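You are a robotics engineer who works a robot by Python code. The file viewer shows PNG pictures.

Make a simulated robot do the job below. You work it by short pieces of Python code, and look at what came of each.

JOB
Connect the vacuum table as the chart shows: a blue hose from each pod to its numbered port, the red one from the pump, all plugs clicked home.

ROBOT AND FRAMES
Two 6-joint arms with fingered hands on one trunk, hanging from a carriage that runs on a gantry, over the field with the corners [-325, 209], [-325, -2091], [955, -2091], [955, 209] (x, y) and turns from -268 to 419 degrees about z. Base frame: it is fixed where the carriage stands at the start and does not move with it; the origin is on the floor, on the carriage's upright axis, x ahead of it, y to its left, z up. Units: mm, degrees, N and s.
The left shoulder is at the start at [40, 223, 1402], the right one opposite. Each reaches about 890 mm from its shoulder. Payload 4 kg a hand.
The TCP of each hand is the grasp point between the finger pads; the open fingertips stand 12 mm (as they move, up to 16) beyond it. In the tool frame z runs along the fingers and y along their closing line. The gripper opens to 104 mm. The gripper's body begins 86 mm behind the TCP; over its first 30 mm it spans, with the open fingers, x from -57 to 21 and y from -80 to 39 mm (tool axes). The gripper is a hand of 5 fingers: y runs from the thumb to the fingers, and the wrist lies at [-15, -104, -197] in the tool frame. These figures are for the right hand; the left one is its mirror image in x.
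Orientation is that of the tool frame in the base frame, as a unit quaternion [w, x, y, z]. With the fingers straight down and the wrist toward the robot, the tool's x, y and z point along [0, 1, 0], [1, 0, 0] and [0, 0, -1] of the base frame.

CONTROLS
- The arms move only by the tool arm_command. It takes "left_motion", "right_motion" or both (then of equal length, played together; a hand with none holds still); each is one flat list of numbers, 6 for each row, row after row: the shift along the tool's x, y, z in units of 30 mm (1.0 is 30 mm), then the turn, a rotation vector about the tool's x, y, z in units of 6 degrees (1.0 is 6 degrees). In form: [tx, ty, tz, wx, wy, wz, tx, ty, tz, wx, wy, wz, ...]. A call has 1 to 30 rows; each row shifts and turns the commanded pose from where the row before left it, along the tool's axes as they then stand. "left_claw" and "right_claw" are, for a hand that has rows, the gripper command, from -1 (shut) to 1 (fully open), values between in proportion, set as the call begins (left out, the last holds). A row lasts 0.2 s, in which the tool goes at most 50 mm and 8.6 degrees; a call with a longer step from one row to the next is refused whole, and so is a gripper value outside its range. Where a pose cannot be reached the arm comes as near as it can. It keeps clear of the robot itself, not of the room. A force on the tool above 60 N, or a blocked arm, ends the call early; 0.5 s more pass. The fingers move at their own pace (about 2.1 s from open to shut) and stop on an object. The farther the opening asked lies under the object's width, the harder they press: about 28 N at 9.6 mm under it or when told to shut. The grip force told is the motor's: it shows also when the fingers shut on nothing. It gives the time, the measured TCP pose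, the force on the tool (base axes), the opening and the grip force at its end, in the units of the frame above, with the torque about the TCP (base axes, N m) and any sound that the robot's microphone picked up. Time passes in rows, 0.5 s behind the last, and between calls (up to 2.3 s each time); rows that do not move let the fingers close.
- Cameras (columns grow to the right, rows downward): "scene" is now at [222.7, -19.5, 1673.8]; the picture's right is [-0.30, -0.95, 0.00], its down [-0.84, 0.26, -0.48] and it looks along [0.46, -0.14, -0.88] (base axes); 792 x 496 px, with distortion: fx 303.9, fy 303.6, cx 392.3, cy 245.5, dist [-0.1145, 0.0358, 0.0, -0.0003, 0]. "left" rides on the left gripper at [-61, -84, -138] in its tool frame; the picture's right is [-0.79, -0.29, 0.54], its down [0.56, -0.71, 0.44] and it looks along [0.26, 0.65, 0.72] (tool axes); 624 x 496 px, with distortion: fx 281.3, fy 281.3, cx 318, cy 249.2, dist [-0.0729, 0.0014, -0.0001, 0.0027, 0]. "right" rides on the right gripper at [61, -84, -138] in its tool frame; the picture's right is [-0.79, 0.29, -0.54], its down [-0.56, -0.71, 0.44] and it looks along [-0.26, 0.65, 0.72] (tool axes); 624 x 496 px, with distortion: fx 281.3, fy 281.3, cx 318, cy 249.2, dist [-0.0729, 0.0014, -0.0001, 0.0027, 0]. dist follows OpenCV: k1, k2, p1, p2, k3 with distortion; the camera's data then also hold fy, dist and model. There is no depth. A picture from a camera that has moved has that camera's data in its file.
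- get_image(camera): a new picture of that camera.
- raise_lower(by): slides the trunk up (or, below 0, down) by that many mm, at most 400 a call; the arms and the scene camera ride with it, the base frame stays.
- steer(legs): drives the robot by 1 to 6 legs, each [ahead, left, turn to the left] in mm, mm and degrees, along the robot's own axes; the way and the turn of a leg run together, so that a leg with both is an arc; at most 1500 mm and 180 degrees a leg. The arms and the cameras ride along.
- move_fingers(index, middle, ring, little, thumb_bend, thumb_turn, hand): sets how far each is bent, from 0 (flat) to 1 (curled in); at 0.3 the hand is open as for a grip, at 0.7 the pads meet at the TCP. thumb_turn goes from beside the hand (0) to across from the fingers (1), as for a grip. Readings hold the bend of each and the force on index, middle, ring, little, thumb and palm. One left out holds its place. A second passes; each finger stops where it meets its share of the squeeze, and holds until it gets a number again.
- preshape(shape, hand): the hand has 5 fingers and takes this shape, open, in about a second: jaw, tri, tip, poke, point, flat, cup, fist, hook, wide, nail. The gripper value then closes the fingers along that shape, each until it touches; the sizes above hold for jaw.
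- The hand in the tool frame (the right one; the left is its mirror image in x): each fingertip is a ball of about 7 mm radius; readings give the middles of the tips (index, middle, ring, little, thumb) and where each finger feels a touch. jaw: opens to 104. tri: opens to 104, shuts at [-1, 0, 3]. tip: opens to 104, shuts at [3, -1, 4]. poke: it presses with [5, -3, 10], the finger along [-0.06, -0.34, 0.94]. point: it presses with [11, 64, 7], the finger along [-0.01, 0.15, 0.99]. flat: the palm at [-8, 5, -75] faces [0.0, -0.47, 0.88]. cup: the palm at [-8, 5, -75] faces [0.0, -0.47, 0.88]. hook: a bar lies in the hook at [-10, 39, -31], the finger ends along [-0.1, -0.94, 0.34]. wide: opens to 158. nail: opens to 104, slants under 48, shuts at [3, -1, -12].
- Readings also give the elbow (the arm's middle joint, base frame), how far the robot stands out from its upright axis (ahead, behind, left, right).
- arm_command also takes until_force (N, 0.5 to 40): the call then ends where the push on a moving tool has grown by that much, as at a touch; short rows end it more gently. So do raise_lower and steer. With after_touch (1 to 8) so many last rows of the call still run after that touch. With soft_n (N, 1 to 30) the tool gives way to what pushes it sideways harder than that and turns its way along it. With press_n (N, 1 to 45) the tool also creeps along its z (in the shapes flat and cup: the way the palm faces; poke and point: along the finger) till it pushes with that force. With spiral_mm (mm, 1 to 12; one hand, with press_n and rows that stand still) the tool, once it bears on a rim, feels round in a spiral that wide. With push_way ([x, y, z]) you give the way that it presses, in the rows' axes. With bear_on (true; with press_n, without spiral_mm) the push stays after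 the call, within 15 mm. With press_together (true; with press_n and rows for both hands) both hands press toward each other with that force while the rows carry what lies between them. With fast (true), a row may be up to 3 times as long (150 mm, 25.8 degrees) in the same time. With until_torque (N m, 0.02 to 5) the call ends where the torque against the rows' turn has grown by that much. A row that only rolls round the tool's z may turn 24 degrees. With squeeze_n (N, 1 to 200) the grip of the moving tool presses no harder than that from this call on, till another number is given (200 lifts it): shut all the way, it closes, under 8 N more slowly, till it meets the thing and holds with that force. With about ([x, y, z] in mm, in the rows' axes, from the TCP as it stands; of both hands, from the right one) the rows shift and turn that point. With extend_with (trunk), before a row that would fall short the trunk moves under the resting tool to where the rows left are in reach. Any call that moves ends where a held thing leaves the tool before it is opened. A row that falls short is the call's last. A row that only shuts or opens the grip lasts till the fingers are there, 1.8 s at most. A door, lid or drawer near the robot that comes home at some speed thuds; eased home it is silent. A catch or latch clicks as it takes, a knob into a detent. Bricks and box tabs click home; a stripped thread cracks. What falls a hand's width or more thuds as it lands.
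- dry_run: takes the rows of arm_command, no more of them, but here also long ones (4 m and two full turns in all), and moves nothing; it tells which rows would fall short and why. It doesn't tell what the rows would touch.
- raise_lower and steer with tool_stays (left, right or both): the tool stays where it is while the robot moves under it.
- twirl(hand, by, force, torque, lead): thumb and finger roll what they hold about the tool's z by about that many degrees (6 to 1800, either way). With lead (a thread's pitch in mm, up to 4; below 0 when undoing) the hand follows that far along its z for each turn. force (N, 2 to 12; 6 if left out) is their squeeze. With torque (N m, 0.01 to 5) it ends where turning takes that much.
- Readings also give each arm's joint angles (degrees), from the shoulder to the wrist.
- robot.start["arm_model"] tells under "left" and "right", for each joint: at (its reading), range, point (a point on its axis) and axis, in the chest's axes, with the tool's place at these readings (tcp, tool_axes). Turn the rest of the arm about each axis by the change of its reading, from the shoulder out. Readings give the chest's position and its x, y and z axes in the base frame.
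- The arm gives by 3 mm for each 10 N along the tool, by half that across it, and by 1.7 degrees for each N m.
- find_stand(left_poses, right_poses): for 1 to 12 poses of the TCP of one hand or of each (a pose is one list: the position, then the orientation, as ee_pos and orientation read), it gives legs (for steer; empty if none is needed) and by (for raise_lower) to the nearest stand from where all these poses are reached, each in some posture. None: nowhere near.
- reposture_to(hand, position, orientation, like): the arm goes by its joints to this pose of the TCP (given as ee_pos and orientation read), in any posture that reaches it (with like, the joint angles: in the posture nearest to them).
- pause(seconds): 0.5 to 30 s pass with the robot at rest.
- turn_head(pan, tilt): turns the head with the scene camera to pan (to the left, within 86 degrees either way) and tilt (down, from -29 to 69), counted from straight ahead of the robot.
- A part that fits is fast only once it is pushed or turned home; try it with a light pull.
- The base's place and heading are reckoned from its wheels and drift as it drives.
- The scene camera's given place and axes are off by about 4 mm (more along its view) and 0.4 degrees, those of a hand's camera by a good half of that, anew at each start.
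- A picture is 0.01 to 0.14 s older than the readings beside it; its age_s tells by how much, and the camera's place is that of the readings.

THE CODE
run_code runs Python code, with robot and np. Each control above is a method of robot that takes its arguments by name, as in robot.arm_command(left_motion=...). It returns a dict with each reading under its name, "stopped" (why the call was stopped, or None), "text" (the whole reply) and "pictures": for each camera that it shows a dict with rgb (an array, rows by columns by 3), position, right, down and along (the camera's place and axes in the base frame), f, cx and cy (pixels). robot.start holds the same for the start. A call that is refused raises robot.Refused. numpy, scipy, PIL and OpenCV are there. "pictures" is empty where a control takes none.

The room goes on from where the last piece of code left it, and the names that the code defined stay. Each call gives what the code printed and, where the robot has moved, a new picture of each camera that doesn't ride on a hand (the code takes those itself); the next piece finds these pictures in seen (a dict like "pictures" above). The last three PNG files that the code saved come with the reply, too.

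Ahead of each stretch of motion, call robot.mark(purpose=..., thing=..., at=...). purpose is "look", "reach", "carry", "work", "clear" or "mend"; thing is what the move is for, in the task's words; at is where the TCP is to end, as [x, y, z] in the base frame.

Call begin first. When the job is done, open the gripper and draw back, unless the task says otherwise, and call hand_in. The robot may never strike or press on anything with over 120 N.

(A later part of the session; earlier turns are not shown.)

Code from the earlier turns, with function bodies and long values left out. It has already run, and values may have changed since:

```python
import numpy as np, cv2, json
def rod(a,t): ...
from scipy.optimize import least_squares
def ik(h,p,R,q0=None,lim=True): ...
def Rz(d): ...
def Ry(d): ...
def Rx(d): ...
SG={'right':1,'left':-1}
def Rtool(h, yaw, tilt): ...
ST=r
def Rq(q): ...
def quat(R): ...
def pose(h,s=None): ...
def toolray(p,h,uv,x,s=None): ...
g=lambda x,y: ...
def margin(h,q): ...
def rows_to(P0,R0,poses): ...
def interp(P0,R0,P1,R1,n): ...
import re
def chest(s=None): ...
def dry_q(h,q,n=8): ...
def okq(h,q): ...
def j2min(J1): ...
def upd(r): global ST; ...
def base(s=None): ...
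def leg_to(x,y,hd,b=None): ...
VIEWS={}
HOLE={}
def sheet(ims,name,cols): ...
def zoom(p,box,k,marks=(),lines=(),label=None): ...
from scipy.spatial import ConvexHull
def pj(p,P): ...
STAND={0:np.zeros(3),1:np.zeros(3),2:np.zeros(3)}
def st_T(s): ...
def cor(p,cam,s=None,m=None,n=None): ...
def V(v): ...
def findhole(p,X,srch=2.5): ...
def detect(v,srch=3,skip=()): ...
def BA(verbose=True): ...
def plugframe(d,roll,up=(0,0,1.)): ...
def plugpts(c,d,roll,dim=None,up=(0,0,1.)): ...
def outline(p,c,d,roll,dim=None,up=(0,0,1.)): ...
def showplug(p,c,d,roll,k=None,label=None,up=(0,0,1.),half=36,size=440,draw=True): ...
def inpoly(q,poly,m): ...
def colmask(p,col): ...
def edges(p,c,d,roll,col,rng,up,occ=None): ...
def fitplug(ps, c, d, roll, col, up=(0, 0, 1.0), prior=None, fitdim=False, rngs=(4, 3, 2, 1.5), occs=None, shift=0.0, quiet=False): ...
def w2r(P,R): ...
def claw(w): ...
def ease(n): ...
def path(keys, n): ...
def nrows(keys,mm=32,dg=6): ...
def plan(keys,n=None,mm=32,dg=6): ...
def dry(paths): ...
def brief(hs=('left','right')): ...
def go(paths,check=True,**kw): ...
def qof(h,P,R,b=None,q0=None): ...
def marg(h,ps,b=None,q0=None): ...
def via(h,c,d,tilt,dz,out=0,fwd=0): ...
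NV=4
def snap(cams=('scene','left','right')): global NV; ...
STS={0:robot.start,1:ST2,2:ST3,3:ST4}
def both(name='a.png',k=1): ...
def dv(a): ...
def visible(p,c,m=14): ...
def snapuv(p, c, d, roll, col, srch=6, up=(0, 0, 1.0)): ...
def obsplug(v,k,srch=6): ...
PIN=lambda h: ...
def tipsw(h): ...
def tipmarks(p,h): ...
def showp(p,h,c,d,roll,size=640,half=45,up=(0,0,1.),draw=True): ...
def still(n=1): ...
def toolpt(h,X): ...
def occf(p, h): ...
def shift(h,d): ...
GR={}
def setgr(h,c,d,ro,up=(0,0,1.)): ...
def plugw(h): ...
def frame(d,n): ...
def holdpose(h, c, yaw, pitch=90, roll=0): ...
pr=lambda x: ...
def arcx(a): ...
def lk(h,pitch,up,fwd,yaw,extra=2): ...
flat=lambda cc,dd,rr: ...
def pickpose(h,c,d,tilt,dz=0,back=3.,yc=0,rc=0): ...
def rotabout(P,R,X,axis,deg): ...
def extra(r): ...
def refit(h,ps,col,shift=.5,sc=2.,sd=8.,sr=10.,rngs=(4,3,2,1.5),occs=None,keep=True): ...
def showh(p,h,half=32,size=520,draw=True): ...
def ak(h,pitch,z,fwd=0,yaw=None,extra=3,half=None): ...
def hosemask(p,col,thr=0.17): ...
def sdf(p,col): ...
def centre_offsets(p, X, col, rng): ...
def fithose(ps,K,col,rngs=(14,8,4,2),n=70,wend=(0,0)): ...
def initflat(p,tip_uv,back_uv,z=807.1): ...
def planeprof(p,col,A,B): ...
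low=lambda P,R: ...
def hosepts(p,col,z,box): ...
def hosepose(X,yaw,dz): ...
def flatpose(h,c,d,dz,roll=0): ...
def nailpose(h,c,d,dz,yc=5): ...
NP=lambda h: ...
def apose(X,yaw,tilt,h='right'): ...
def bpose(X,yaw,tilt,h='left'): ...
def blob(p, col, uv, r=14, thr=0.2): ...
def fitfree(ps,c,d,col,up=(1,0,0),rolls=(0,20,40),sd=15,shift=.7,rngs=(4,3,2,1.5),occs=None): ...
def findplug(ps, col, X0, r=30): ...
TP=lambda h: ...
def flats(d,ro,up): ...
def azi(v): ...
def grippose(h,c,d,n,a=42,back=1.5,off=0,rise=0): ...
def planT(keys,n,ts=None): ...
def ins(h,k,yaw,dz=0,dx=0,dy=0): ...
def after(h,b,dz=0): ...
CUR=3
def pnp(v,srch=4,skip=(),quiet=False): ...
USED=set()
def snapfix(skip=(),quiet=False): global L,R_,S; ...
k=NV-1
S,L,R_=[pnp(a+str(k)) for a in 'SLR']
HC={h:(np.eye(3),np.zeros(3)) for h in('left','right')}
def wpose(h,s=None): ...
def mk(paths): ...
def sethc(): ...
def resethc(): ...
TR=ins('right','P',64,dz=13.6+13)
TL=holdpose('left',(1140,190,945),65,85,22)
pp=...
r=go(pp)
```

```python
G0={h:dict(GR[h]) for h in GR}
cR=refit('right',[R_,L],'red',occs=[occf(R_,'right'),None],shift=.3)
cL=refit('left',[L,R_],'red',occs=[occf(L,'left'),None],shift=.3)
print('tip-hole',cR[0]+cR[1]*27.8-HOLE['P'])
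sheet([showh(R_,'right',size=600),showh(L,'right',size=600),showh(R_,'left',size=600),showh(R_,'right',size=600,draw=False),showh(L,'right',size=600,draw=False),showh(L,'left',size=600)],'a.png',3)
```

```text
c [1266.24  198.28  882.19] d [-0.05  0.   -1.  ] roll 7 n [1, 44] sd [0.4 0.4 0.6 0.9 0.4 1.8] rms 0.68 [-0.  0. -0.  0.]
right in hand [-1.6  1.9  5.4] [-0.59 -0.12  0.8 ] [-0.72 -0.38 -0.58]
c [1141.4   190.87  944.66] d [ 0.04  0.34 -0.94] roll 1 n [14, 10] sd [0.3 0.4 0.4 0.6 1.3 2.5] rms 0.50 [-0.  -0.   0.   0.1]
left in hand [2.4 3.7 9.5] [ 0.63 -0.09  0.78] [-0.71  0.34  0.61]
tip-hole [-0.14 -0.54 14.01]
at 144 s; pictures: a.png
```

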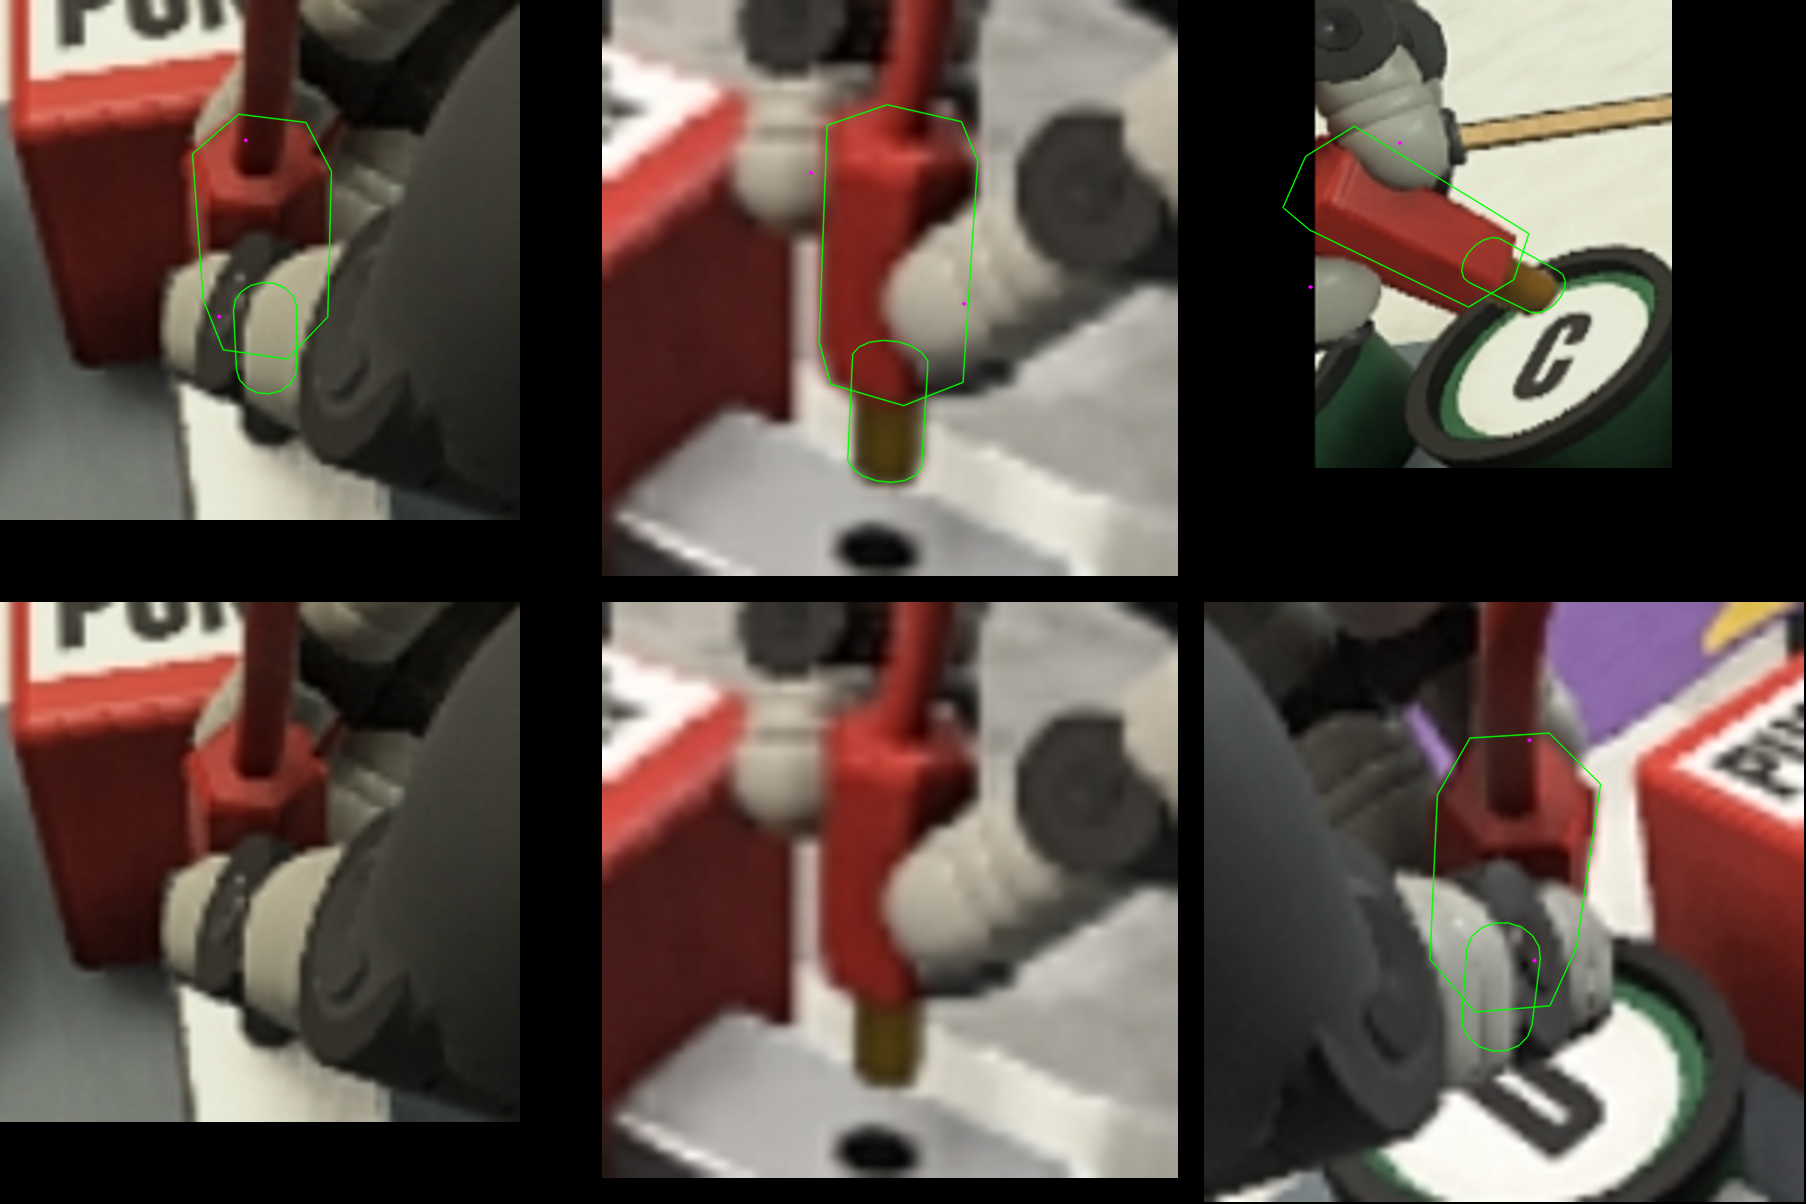

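```python
def tipoff(h,k):
    c,d,u=plugw(h);return (c+d*27.8-HOLE[k]).round(1),d.round(3)
P,R=wpose('right');c,d,u=plugw('right')
tip=c+d*27.8
P1,R1=rotabout(P,R,tip,np.cross(d,[0,0,-1]),1.3)
P1=P1+np.r_[(HOLE['P']-tip)[:2],0]+0.4*dv(-26)
pp={'right':[(P1+[0,0,-z],R1) for z in (5,10,14,18,22,26,29)]}
robot.mark(purpose='work',thing='push the red plug into the pump socket',at=pp['right'][-1][0].round(0).tolist())
r=go(pp,until_force=7)
print(tipoff('right','P'),ST['right_moment'])
resethc();snapfix(skip=('P',));sethc()
sheet([showh(R_,'right',size=600),showh(L,'right',size=600),showh(L,'right',size=600,draw=False)],'a.png',3)
```

```text
STOPPED: stopped in row 7 (right hand): the force on the tool changed by as much as was asked; the commanded pose now lies on the row's line, as far along as the tool got
right err [0.  0.8 3.9] 0.2 deg
>> right joints allow a turn about the tool's z of: [20.0, 0.0]
>> stopped in row 7 (right hand): the force on the tool changed by as much as was asked; the commanded pose now lies on the row's line, as far along as the tool got
right P [1266.9  196.4  862.1] F [0.8, -0.5, -0.2] w 6.5 g 28.3 tips [5.9, 11.7, 3.9] [0.0, -10.7, 1.8] ff [15.5, 12.9, 0.0, 0.0, 27.3, 0.1] q [40.0, -13.7, 0.0, 33.8, 38.9, -34.6, -16.7]
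(array([  0.5,   0.6, -11.1]), array([-0.02, -0.  , -1.  ])) [0.03, -0.03, -0.03]
S54 n [-0.09  0.09  0.34 -0.02 -0.02 -0.04] {'5': 0.1, '6': 0.2, 'IN': 0.2, 'C': 0.1, 'D': 0.1, 'F': 0.1, 'G': 0.1, 'H': 0.1}
L54 n [ 0.56  0.24  0.53 -0.08 -0.11 -0.22] {'IN': 0.2, 'C': 0.2, 'D': 0.4}
R54 n [-0.08 -0.89  0.03  0.07 -0.06 -0.08] {'C': 0.1, 'D': 0.1}
at 146 s; pictures: scene, a.png
```

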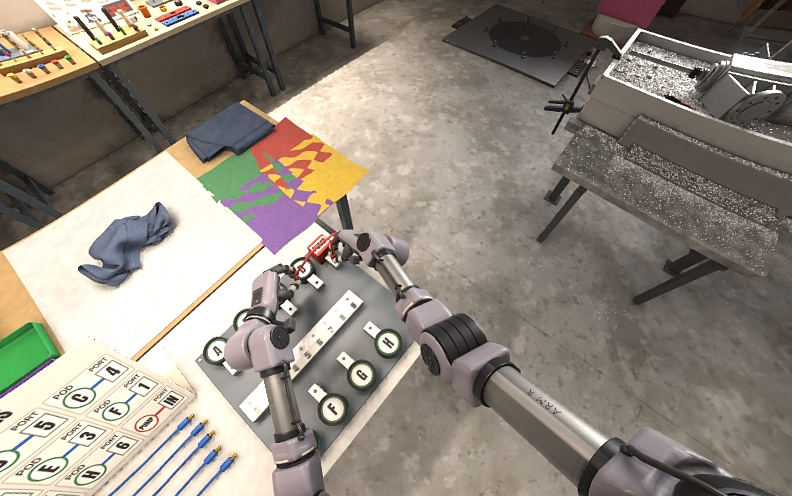

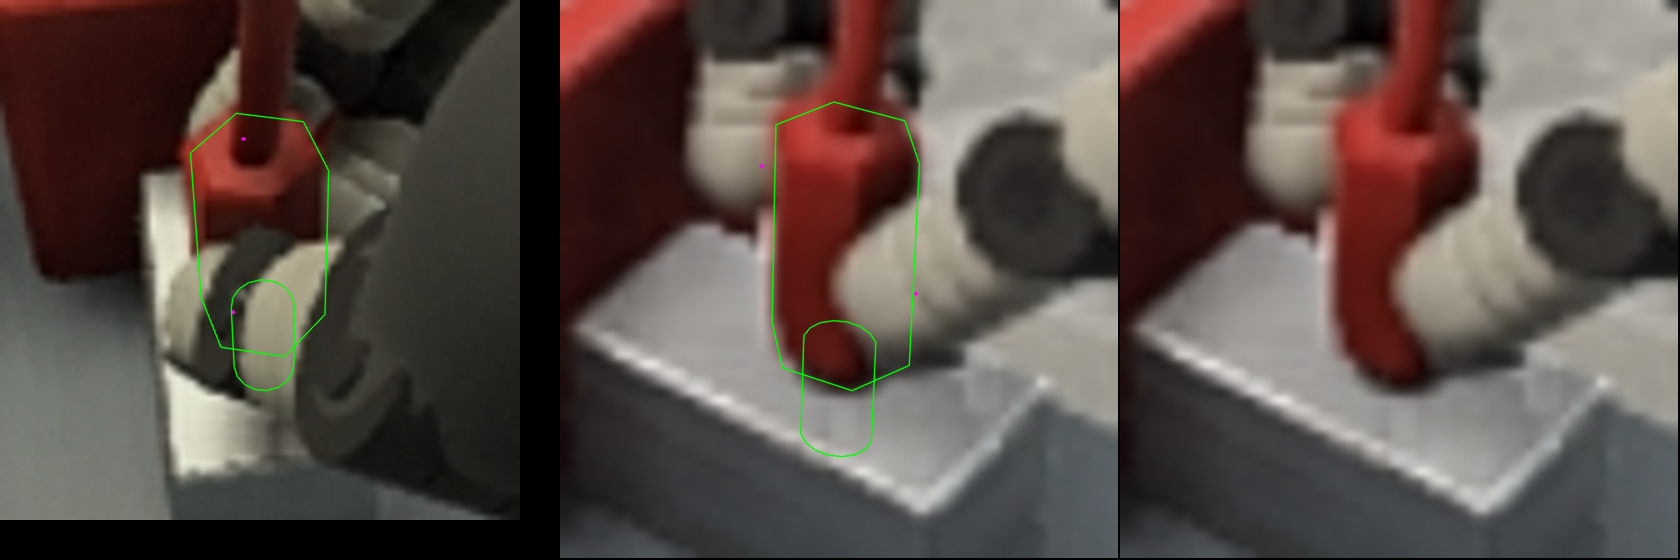

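```python
P,R=wpose('right');w=(R.T@np.array([0,0,-1.])).tolist()
robot.mark(purpose='work',thing='press the red plug home in the pump socket',at=(P-[0,0,3]).round(0).tolist())
r=upd(robot.arm_command(right_motion=still(4),press_n=22,push_way=w))
print(r['text']);print(tipoff('right','P'))
resethc();snapfix(skip=('P',));sethc()
sheet([showh(R_,'right',size=600),showh(L,'right',size=600),showh(L,'right',size=600,draw=False)],'a.png',3)
```

```text
heard snap
time_s: 147.0
left_ee_pos: [1137.5, 187.4, 951.8]
left_orientation: [0.314, 0.262, 0.902, 0.135]
left_contact_force: [0.8, -0.1, -0.7]
left_mean force: [-0.3, 0.03, -0.37]
left_moment: [-0.02, 0.02, 0.01]
left_gripper_width: 8.0
left_grasp_force: 28.2
left_shape: tri
left_bend: [0.67, 0.68, 1.0, 1.0, 0.68, 1.0]
left_finger forces: [16.1, 9.9, 0.0, 0.1, 25.8, 0.1]
left_fingertips: [[-7.4, 12.7, 3.6], [11.0, 10.8, 3.2], [27.3, -4.0, -65.2], [43.1, -6.7, -69.5], [0.0, -9.9, 2.3]]
left_touch: [[-5.9, 9.7, 2.4], [8.1, 8.3, 10.3], -, -, [0.0, -6.0, 2.9]]
left_joint angles: [3.0, -8.9, 0.0, 98.6, 22.9, -38.7, -1.8]
left_elbow: [835.0, -199.2, 1049.9]
right_ee_pos: [1269.1, 198.7, 856.7]
right_orientation: [-0.302, 0.194, 0.925, 0.122]
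right_contact_force: [-3.2, -12.6, 23.4]
right_mean force: [-0.96, -6.23, 13.84]
right_moment: [-0.06, 0.02, 0.07]
right_gripper_width: 6.9
right_grasp_force: 27.7
right_shape: tri
right_bend: [0.67, 0.7, 1.0, 1.0, 0.66, 1.0]
right_finger forces: [13.1, 11.3, 0.0, 0.0, 37.3, 0.1]
right_fingertips: [[6.2, 11.2, 4.4], [-9.6, 7.9, 2.9], [-27.3, -5.2, -65.5], [-43.0, -7.1, -69.9], [1.9, -11.4, 2.5]]
right_touch: [[7.7, 7.2, 3.4], [-6.4, 4.6, 8.3], -, -, [1.8, -8.9, 3.2]]
right_joint angles: [44.2, -12.9, 0.0, 25.2, 45.9, -31.4, -23.0]
right_elbow: [1213.3, -199.6, 1171.1]
right joints allow a turn about the tool's z of: [0.0, 0.0]
trunk travel left (down, up): [-564.0, 236.0]
robot x, y, heading: [925.4, -368.3, 56.5]
stands out: [713.0, 94.0, 286.0, 290.0]
chest position: [927.9, -366.8, 1390.6]
chest axes: [[0.5511, 0.8345, -0.0001], [-0.8345, 0.5511, -0.0006], [-0.0005, 0.0004, 1.0]]
head pan, tilt: [-17.3, 61.4]
heard: snap
(array([  2.3,   2.4, -15.7]), array([-0.03,  0.  , -1.  ]))
S55 n [-0.1   0.16  0.52 -0.02 -0.02 -0.03] {'4': 4.3, '5': 0.1, 'IN': 0.2, 'C': 0.2, 'D': 0.1, 'F': 0.1, 'G': 0.0, 'H': 0.1}
L55 n [-0.59  0.24 -0.98 -0.14 -0.14 -0.11] {'IN': 0.2, 'C': 0.2, 'D': 0.4}
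R55 n [-1.   -0.23 -0.47  0.   -0.08  0.03] {'D': 0.0}
at 147 s; pictures: scene, a.png
```

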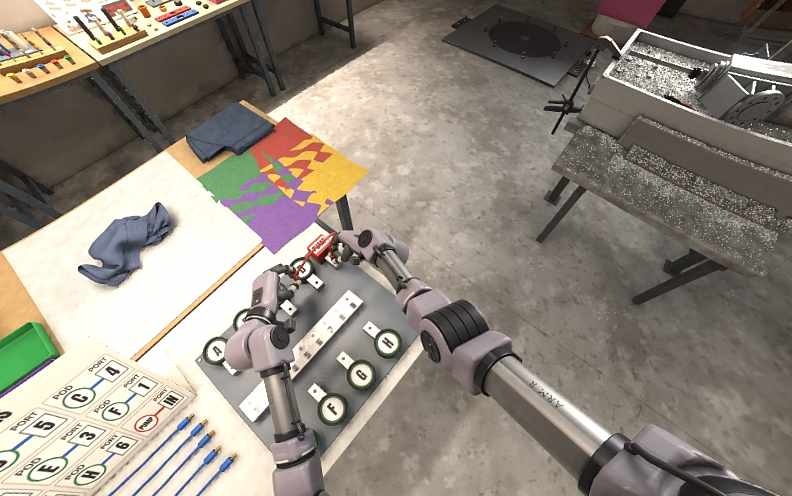

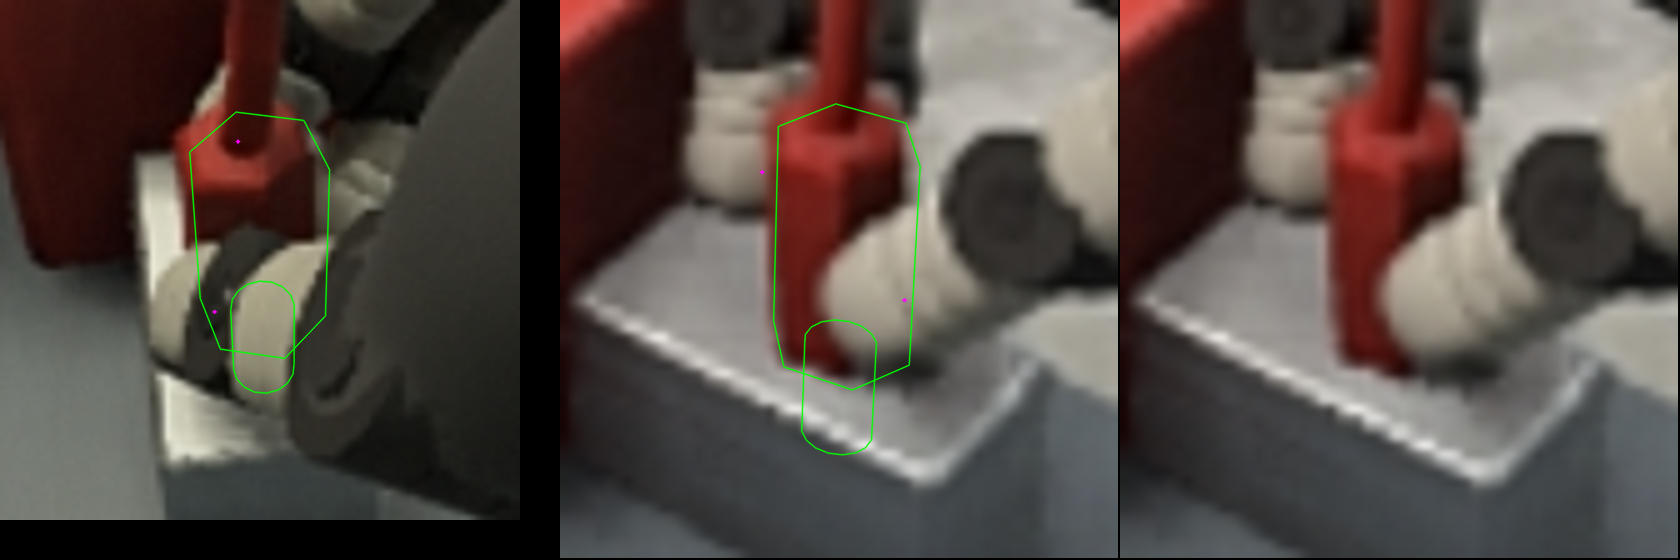

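```python
r=upd(robot.pause(seconds=0.5));brief(['right'])
P,R=wpose('right')
robot.mark(purpose='work',thing='light pull on the red plug in the pump socket',at=(P+[0,0,2]).round(0).tolist())
r=go({'right':[(P+[0,0,z],R) for z in (1,2,3,4,5)]},until_force=5)
print(tipoff('right','P'))
```

```text
right P [1267.7  197.4  857.1] F [-3.1, -12.8, 24.2] w 6.9 g 27.9 tips [6.2, 11.2, 4.4] [1.9, -11.4, 2.5] ff [13.1, 11.8, 0.0, 0.1, 37.3, 0.0] q [44.3, -12.9, 0.0, 25.1, 45.9, -31.5, -23.0]
STOPPED: stopped in row 2 (right hand): the force on the tool changed by as much as was asked; the commanded pose now lies on the row's line, as far along as the tool got
right err [-0.8  0.4 -5.5] 0.3 deg
>> right joints allow a turn about the tool's z of: [0.0, 0.0]
>> stopped in row 2 (right hand): the force on the tool changed by as much as was asked; the commanded pose now lies on the row's line, as far along as the tool got
right P [1266.9  197.8  856.6] F [-2.4, -7.4, 6.4] w 6.7 g 28.0 tips [6.2, 11.2, 4.4] [0.9, -11.4, 2.2] ff [14.0, 11.1, 0.1, 0.0, 32.3, 0.0] q [44.2, -12.9, 0.0, 25.6, 45.2, -31.9, -22.3]
(array([  0.3,   1.9, -16.6]), array([-0.03, -0.  , -1.  ]))
at 148 s; pictures: scene
```

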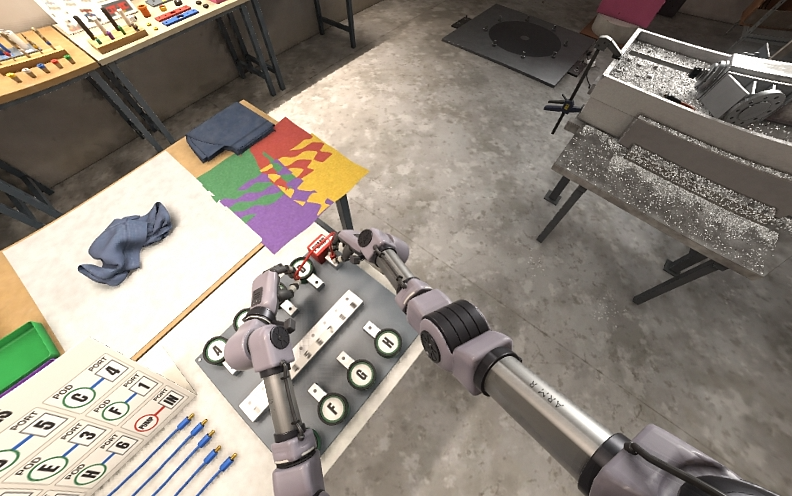

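```python
P,R=wpose('right')
r=go({'right':[(P+[-.2,-.5,1.5],R),(P+[-.4,-1,3],R)]})
print(tipoff('right','P'))
```

```text
right err [-0.5  0.6 -1.5] 0.2 deg
>> right joints allow a turn about the tool's z of: [20.0, 0.0]
right P [1266.   197.4  858.1] F [-0.5, -1.8, -2.5] w 6.2 g 28.5 tips [6.2, 11.2, 4.4] [0.8, -11.8, 1.7] ff [14.5, 13.0, 0.0, 0.0, 27.7, 0.0] q [42.3, -13.2, 0.0, 29.2, 42.6, -33.0, -19.9]
(array([ -0.6,   1.5, -15.1]), array([-0.03, -0.  , -1.  ]))
at 149 s; pictures: scene
```

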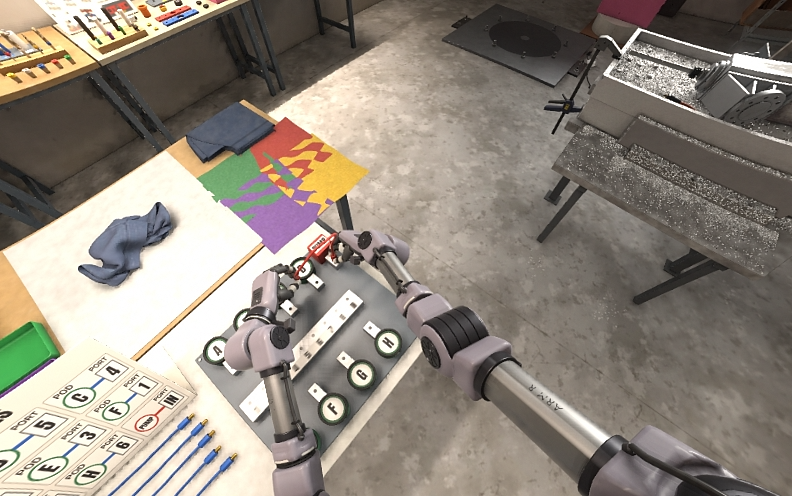

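```python
USED.add('P')
P,R=wpose('right')
out=dv(64-90)
kR=[(P+out*26+[0,0,14],R),bpose((1322,100,915),58,40,'right'),bpose((1305,0,905),55,40,'right')]
kR[-1]=(kR[-1][0],rod(dv(-35),15)@kR[-1][1])
TL=ins('left','IN',30,dz=13.6+13)
kL=[holdpose('left',(1165,130,925),42,88,10),TL]
a=plan({'right':kR},n=12)['right'];b=plan({'left':kL},n=10)['left']
pp={'right':[(P,R)]*2+a,'left':[wpose('left')]*4+b}
print(marg('right',pp['right']),marg('left',pp['left']));print([p[0].round(0) for p in a]);print(dry(pp))
```

```text
[(5.9, 29, -32, 0.0), (5.9, 29, -32, 0.0), (6.2, 32, -34, 0.0), (6.3, 37, -38, 0.0), (5.8, 45, -42, 0.0), (5.2, 54, -47, 0.0), (4.8, 64, -52, 0.0), (4.6, 72, -57, 0.0), (4.2, 79, -58, 0.0), (4.5, 86, -56, 0.0), (5.4, 91, -54, 0.0), (6.2, 95, -51, 0.0), (6.8, 98, -49, 0.0), (7.2, 99, -47, 0.0)] [(1.8, 99, -38, 0.0), (1.8, 99, -38, 0.0), (1.8, 99, -38, 0.0), (1.8, 99, -38, 0.0), (2.7, 99, -41, 0.0), (3.9, 99, -44, 0.0), (5.2, 99, -48, 0.0), (6.2, 98, -52, 0.0), (6.9, 96, -57, 0.0), (7.0, 93, -61, 0.0), (5.8, 90, -65, 0.0), (4.4, 86, -68, 0.0), (3.3, 81, -70, 0.0), (2.7, 78, -70, 0.0)]
[array([1275.,  194.,  863.]), array([1287.,  188.,  870.]), array([1297.,  178.,  880.]), array([1307.,  161.,  893.]), array([1317.,  139.,  907.]), array([1323.,  115.,  917.]), array([1324.,   91.,  919.]), array([1322.,   67.,  919.]), array([1319.,   45.,  917.]), array([1315.,   26.,  915.]), array([1311.,   11.,  912.]), array([1307.,    0.,  909.])]
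(True, ['every row is in reach'])
at 149 s; pictures: scene
```

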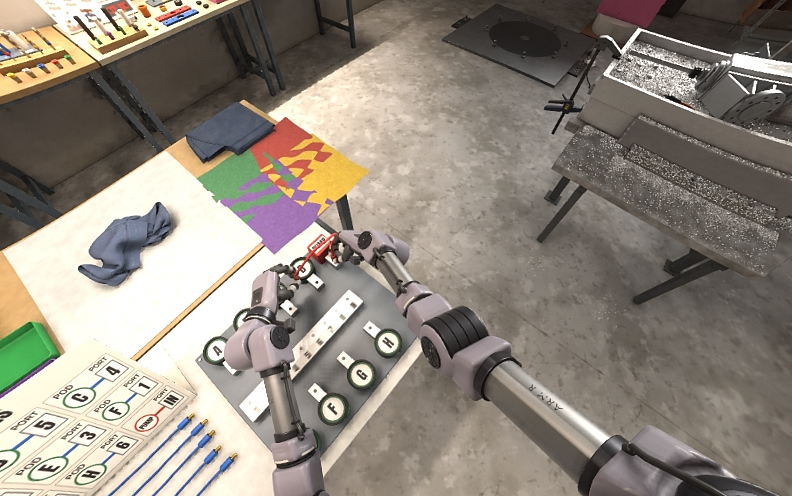

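```python
robot.mark(purpose='carry',thing='other red plug to port IN',at=TL[0].round(0).tolist())
r=go(pp,right_claw=claw(26),check=False)
resethc();snapfix();sethc();both('b.png',1.5)
cL=refit('left',[L,R_],'red',occs=[occf(L,'left'),None],shift=.3)
print(tipoff('left','IN'))
sheet([showh(L,'left',size=600),showh(R_,'left',size=600),showh(R_,'left',size=600,draw=False)],'a.png',3)
```

```text
right err [2.7 0.6 0.3] 0.4 deg
left err [ 2.2  1.6 -2.3] 0.2 deg
>> left joints allow a turn about the tool's z of: [50.0, -10.0]
>> right joints allow a turn about the tool's z of: [20.0, -150.0]
right P [1309.4    0.7  909.5] F [0.2, 0.1, 0.6] w 27.8 g 0.0 tips [6.8, 21.2, 4.0] [1.0, -21.3, 2.3] ff [0.0, 0.0, 0.0, 0.1, 0.0, 0.1] q [-1.4, -3.1, 0.0, 99.6, 40.4, -47.3, -5.3]
left P [1196.4   87.1  887.5] F [-0.7, -0.1, -0.3] w 8.4 g 28.4 tips [-7.4, 12.7, 3.6] [0.0, -9.9, 2.3] ff [16.2, 9.4, 0.0, 0.0, 25.3, 0.0] q [17.1, -8.3, 0.0, 77.8, 42.9, -70.9, -20.2]
S56 n [-0.08  0.11  0.5  -0.03 -0.01 -0.03] {'5': 0.2, '7': 0.1, '8': 0.1, 'IN': 1.7, 'A': 0.0, 'F': 0.2, 'G': 0.1, 'H': 0.2}
L56 n [-1.06 -0.21  0.22 -0.08 -0.1  -0.22] {'8': 0.2, 'IN': 1.6, 'H': 0.2}
R56 n [-1.1  -1.2   0.39 -0.08 -0.1  -0.06] {'6': 0.2, '7': 0.1, '8': 0.0, 'IN': 0.0, 'C': 0.2, 'H': 0.1}
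c [1199.71   85.09  881.39] d [ 0.05 -0.03 -1.  ] roll 2 n [14, 66] sd [0.2 0.2 0.3 0.4 0.6 1. ] rms 0.85 [ 0.   0.  -0.  -0.1]
left in hand [ 0.4 -0.2  7. ] [ 0.59 -0.06  0.81] [-0.76  0.31  0.57]
(array([ 1.1,  0.2, 13.2]), array([ 0.05, -0.03, -1.  ]))
at 154 s; pictures: scene, b.png, a.png
```

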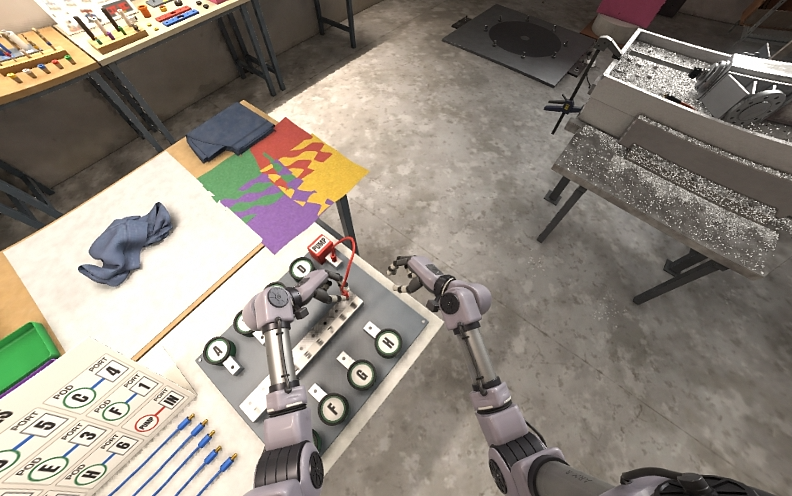

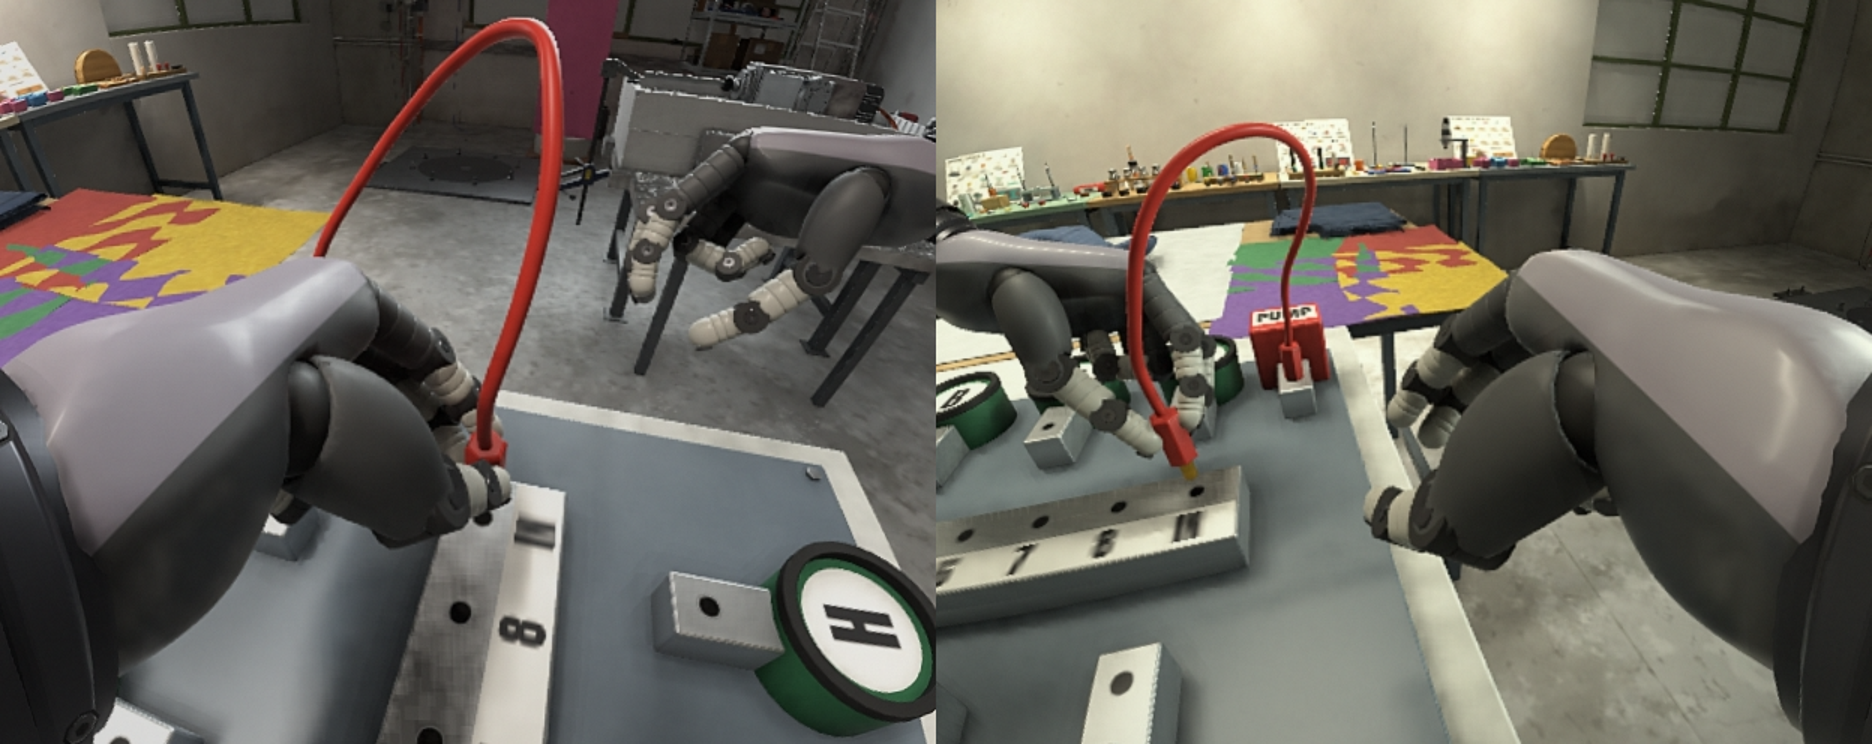

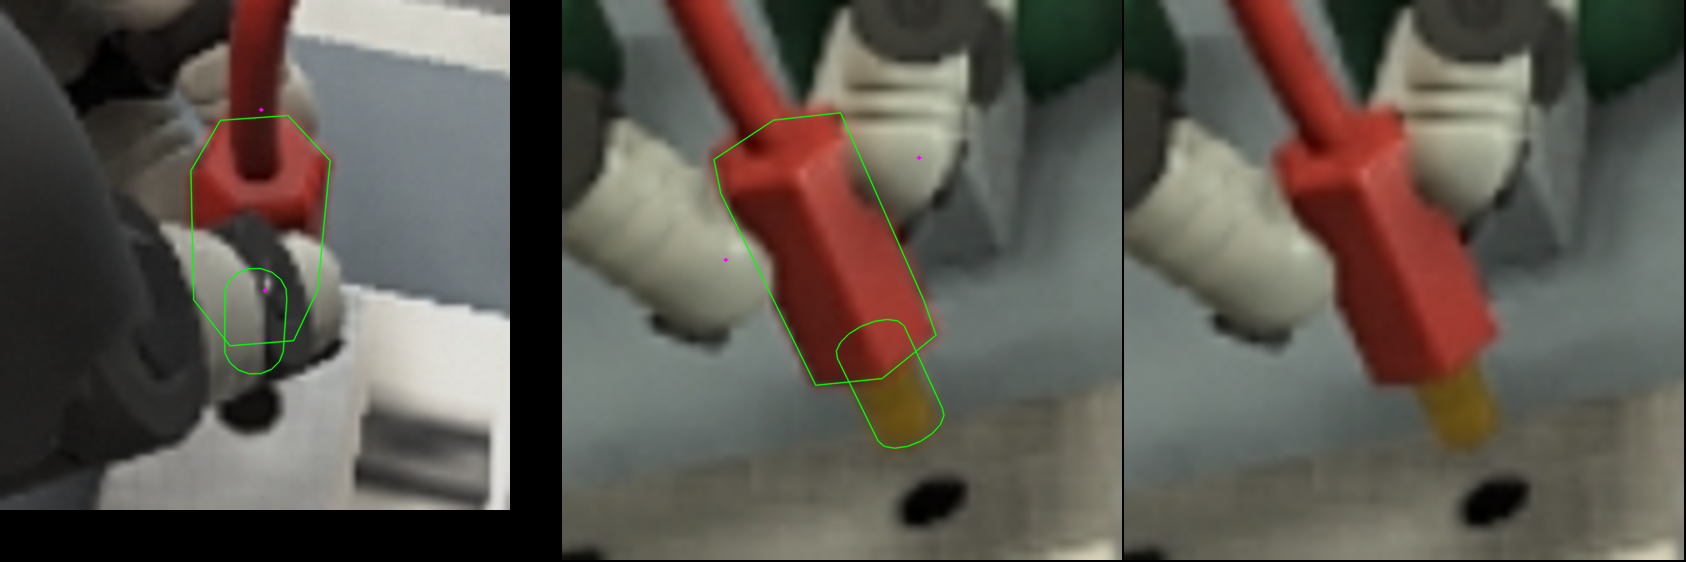

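```python
def lower(h,k,thing,gain=.8):
    P,R=wpose(h);c,d,u=plugw(h);tip=c+d*27.8
    ang=np.degrees(np.arccos(-d[2]))*gain
    P1,R1=rotabout(P,R,tip,np.cross(d,[0,0,-1]),ang);P1=P1+np.r_[(HOLE[k]-tip)[:2],0]
    h0=tip[2]-HOLE[k][2]
    zs=[h0*.35,h0*.7,h0,h0+4,h0+8,h0+12,h0+15]
    ps=[(P1+[0,0,-z],R1) for z in zs]
    if ang>7: ps=[rotabout(P,R,tip,np.cross(d,[0,0,-1]),ang/2)]+ps
    robot.mark(purpose='work',thing='push '+thing,at=ps[-1][0].round(0).tolist())
    r=go({h:ps},until_force=7);o=tipoff(h,k);print('tip',o);return o[0][2]
def press(h,k,thing,N=20,**kw):
    P,R=wpose(h);w=(R.T@np.array([0,0,-1.])).tolist()
    robot.mark(purpose='work',thing='press home '+thing,at=(P-[0,0,3]).round(0).tolist())
    r=upd(robot.arm_command(**{h+'_motion':still(4)},press_n=N,push_way=w,**kw));brief([h]);print('tip',tipoff(h,k))
    for l in r['text'].split('\n'):
        if not re.match(r'(left|right|time_s|trunk travel|robot x|stands out|chest|head pan)',l): print('>>',l)
    return 'heard' in r['text']
def pull(h,k,thing,want=-4.5):
    P,R=wpose(h);A,_=st_T(STAND[CUR]);F=A@np.array(ST[h+'_contact_force']);dz=(F[2]-want)*0.27
    dl=np.r_[F[:2]*0.1,dz]
    robot.mark(purpose='work',thing='light pull on '+thing,at=(P+[0,0,2]).round(0).tolist())
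    r=go({h:[(P+dl*t,R) for t in(.45,.8,1)]});print('tip',tipoff(h,k))
th='the red plug in port IN'
z=lower('left','IN',th)
if z<-7:
    if press('left','IN',th): pull('left','IN',th)
resethc();snapfix(skip=('IN',));sethc()
sheet([showh(L,'left',size=600),showh(R_,'left',size=600),showh(R_,'left',size=600,draw=False)],'a.png',3)
```

```text
STOPPED: stopped in row 7 (left hand): the force on the tool changed by as much as was asked; the commanded pose now lies on the row's line, as far along as the tool got
left err [-1.9 -1.2  7.1] 0.1 deg
>> left joints allow a turn about the tool's z of: [50.0, 0.0]
>> stopped in row 7 (left hand): the force on the tool changed by as much as was asked; the commanded pose now lies on the row's line, as far along as the tool got
left P [1195.9   86.4  866.2] F [-0.4, -0.3, -1.7] w 7.6 g 27.9 tips [-7.4, 12.7, 3.6] [-1.0, -10.6, 2.6] ff [16.3, 9.5, 0.1, 0.0, 25.4, 0.0] q [17.8, -9.0, 0.0, 73.8, 40.3, -68.4, -22.2]
tip (array([-1.8, -1.2, -7.9]), array([ 0.01, -0.01, -1.  ]))
heard snap
left P [1196.9   87.8  861. ] F [-4.8, -2.3, 12.6] w 8.9 g 28.2 tips [-7.2, 13.6, 3.1] [-1.4, -10.1, 3.0] ff [14.6, 11.0, 0.1, 0.0, 31.0, 0.0] q [18.2, -8.7, 0.0, 72.0, 41.4, -67.3, -23.3]
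tip (array([ -0.5,   0.1, -13. ]), array([ 0.02, -0.01, -1.  ]))
>> heard: snap
left err [ 1.2 -0.8 -3.6] 0.3 deg
>> left joints allow a turn about the tool's z of: [40.0, 0.0]
left P [1197.6   86.8  862. ] F [-0.9, 1.1, 2.2] w 7.5 g 28.0 tips [-7.8, 13.7, 4.0] [-1.2, -9.9, 2.3] ff [14.3, 11.6, 0.0, 0.0, 25.8, 0.0] q [17.8, -8.8, 0.0, 72.8, 40.9, -67.5, -22.9]
tip (array([  0. ,  -0.9, -12.1]), array([ 0.02, -0.01, -1.  ]))
S57 n [-0.19  0.05  0.63 -0.07  0.02  0.01] {'5': 0.1, '6': 1.1, '7': 0.1, '8': 0.3, 'A': 0.1, 'B': 0.2, 'C': 3.8, 'F': 0.3, 'G': 0.2, 'H': 0.4}
L57 n [-0.37  0.39 -0.79 -0.04 -0.14 -0.27] {'8': 0.2, 'H': 0.2}
R57 n [-0.98 -0.8   0.36 -0.01 -0.13 -0.04] {'6': 0.2, '7': 0.1, '8': 0.1, 'H': 0.1}
at 158 s; pictures: scene, a.png
```

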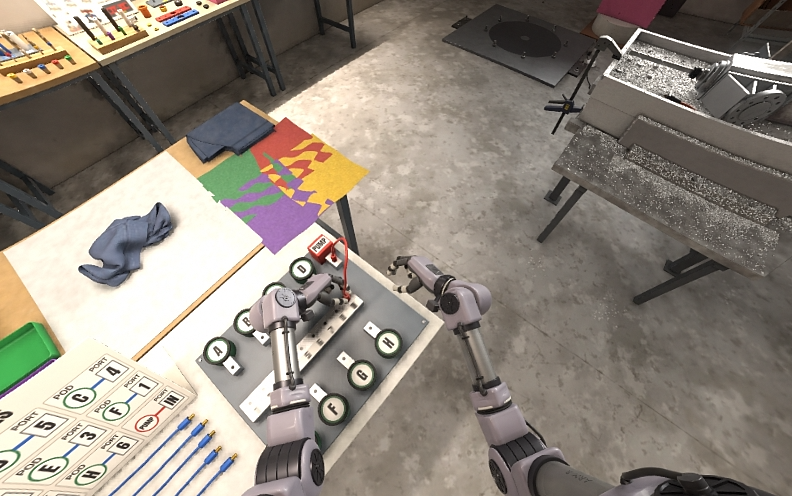

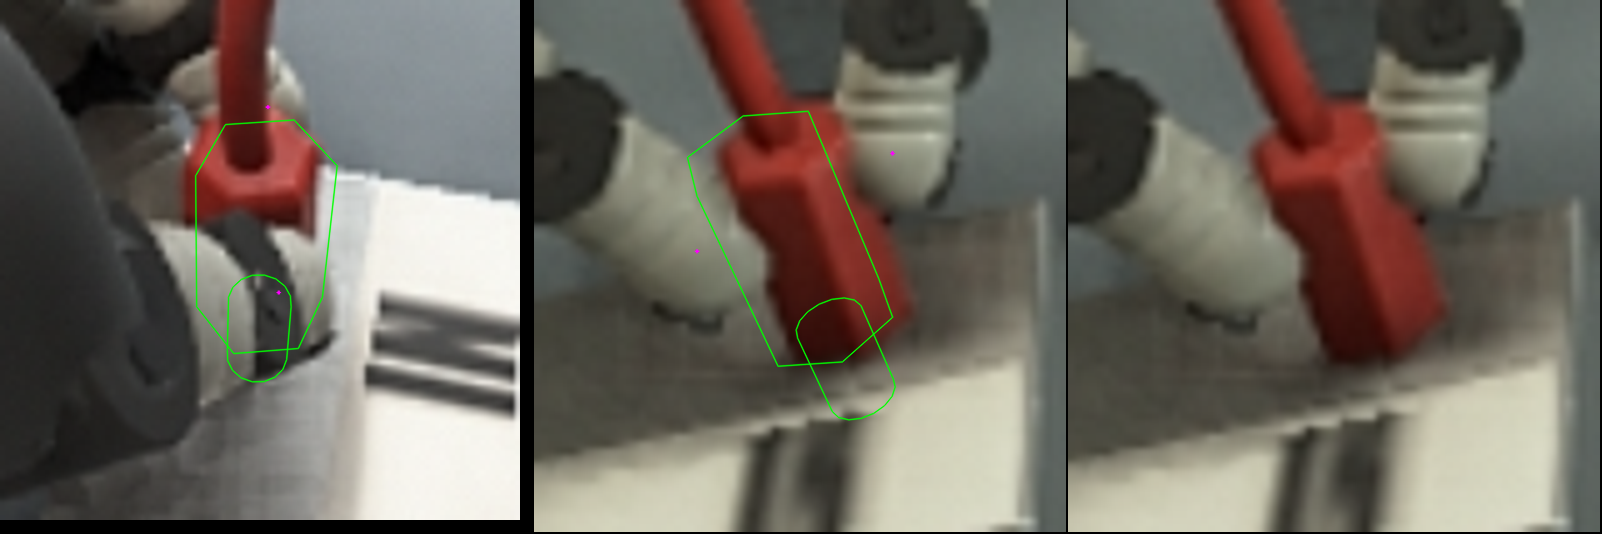

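```python
P,R=wpose('left')
r=go({'left':[(P+[0,0,1.2],R),(P+[0,0,2.2],R)]});print(tipoff('left','IN'))
USED.add('IN')
def hview(v,h):
    k=int(v[1:]);p,cam,s=VIEWS[v];A,t=st_T(STAND[s]);P,R=pose(h,STS[k]);return V(v),A@P+t,A@R
def hcrop(v,h,X=(-15,0,-55),half=95,size=900,caps=None):
    p,P,R=hview(v,h);m=np.array([SG[h],1,1]);C=P+R@(np.array(X)*m);uv=pj(p,C)[0];r=int(half*p['f']/((C-p['position'])@p['R'][:,2]));k=max(2,int(size/2/r))
    ls=[]
    if caps:
        for a,b,rr in caps:
            pts=[]
            for q in(a,b):
                Q=P+R@(np.array(q,float)*m);w=Q-p['position'];w/=np.linalg.norm(w);e1=np.cross(w,[0,0,1]);e1/=np.linalg.norm(e1);e2=np.cross(w,e1);t=np.linspace(0,2*np.pi,20)
                pts.append(pj(p,Q+rr*(np.outer(np.cos(t),e1)+np.outer(np.sin(t),e2))))
            pts=np.vstack(pts);hv=ConvexHull(pts).vertices;ls.append(pts[np.r_[hv,hv[0]]])
    box=(uv[0]-r,uv[1]-r,uv[0]+r,uv[1]+r);print(v,h,[int(round(a)) for a in box],k)
    return zoom(p,box,k,lines=ls,label=v)
sheet([hcrop('L57','right'),hcrop('R57','left'),hcrop('L54','right'),hcrop('L52','right')],'a.png',2)
```

```text
left err [-0.2 -0.4 -2. ] 0.2 deg
>> left joints allow a turn about the tool's z of: [40.0, 0.0]
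left P [1196.5   85.6  862.6] F [1.3, 1.4, -3.7] w 8.0 g 28.4 tips [-7.8, 13.7, 4.0] [-1.2, -9.9, 2.3] ff [14.8, 11.6, 0.1, 0.0, 24.6, 0.0] q [17.9, -8.8, 0.0, 72.8, 40.8, -67.7, -22.9]
(array([ -1.1,  -2. , -11.5]), array([ 0.01, -0.01, -1.  ]))
L57 right [385, -19, 653, 249] 3
R57 left [18, 145, 240, 367] 4
L54 right [369, 178, 563, 372] 4
L52 right [455, 198, 609, 352] 5
at 159 s; pictures: scene, a.png
```

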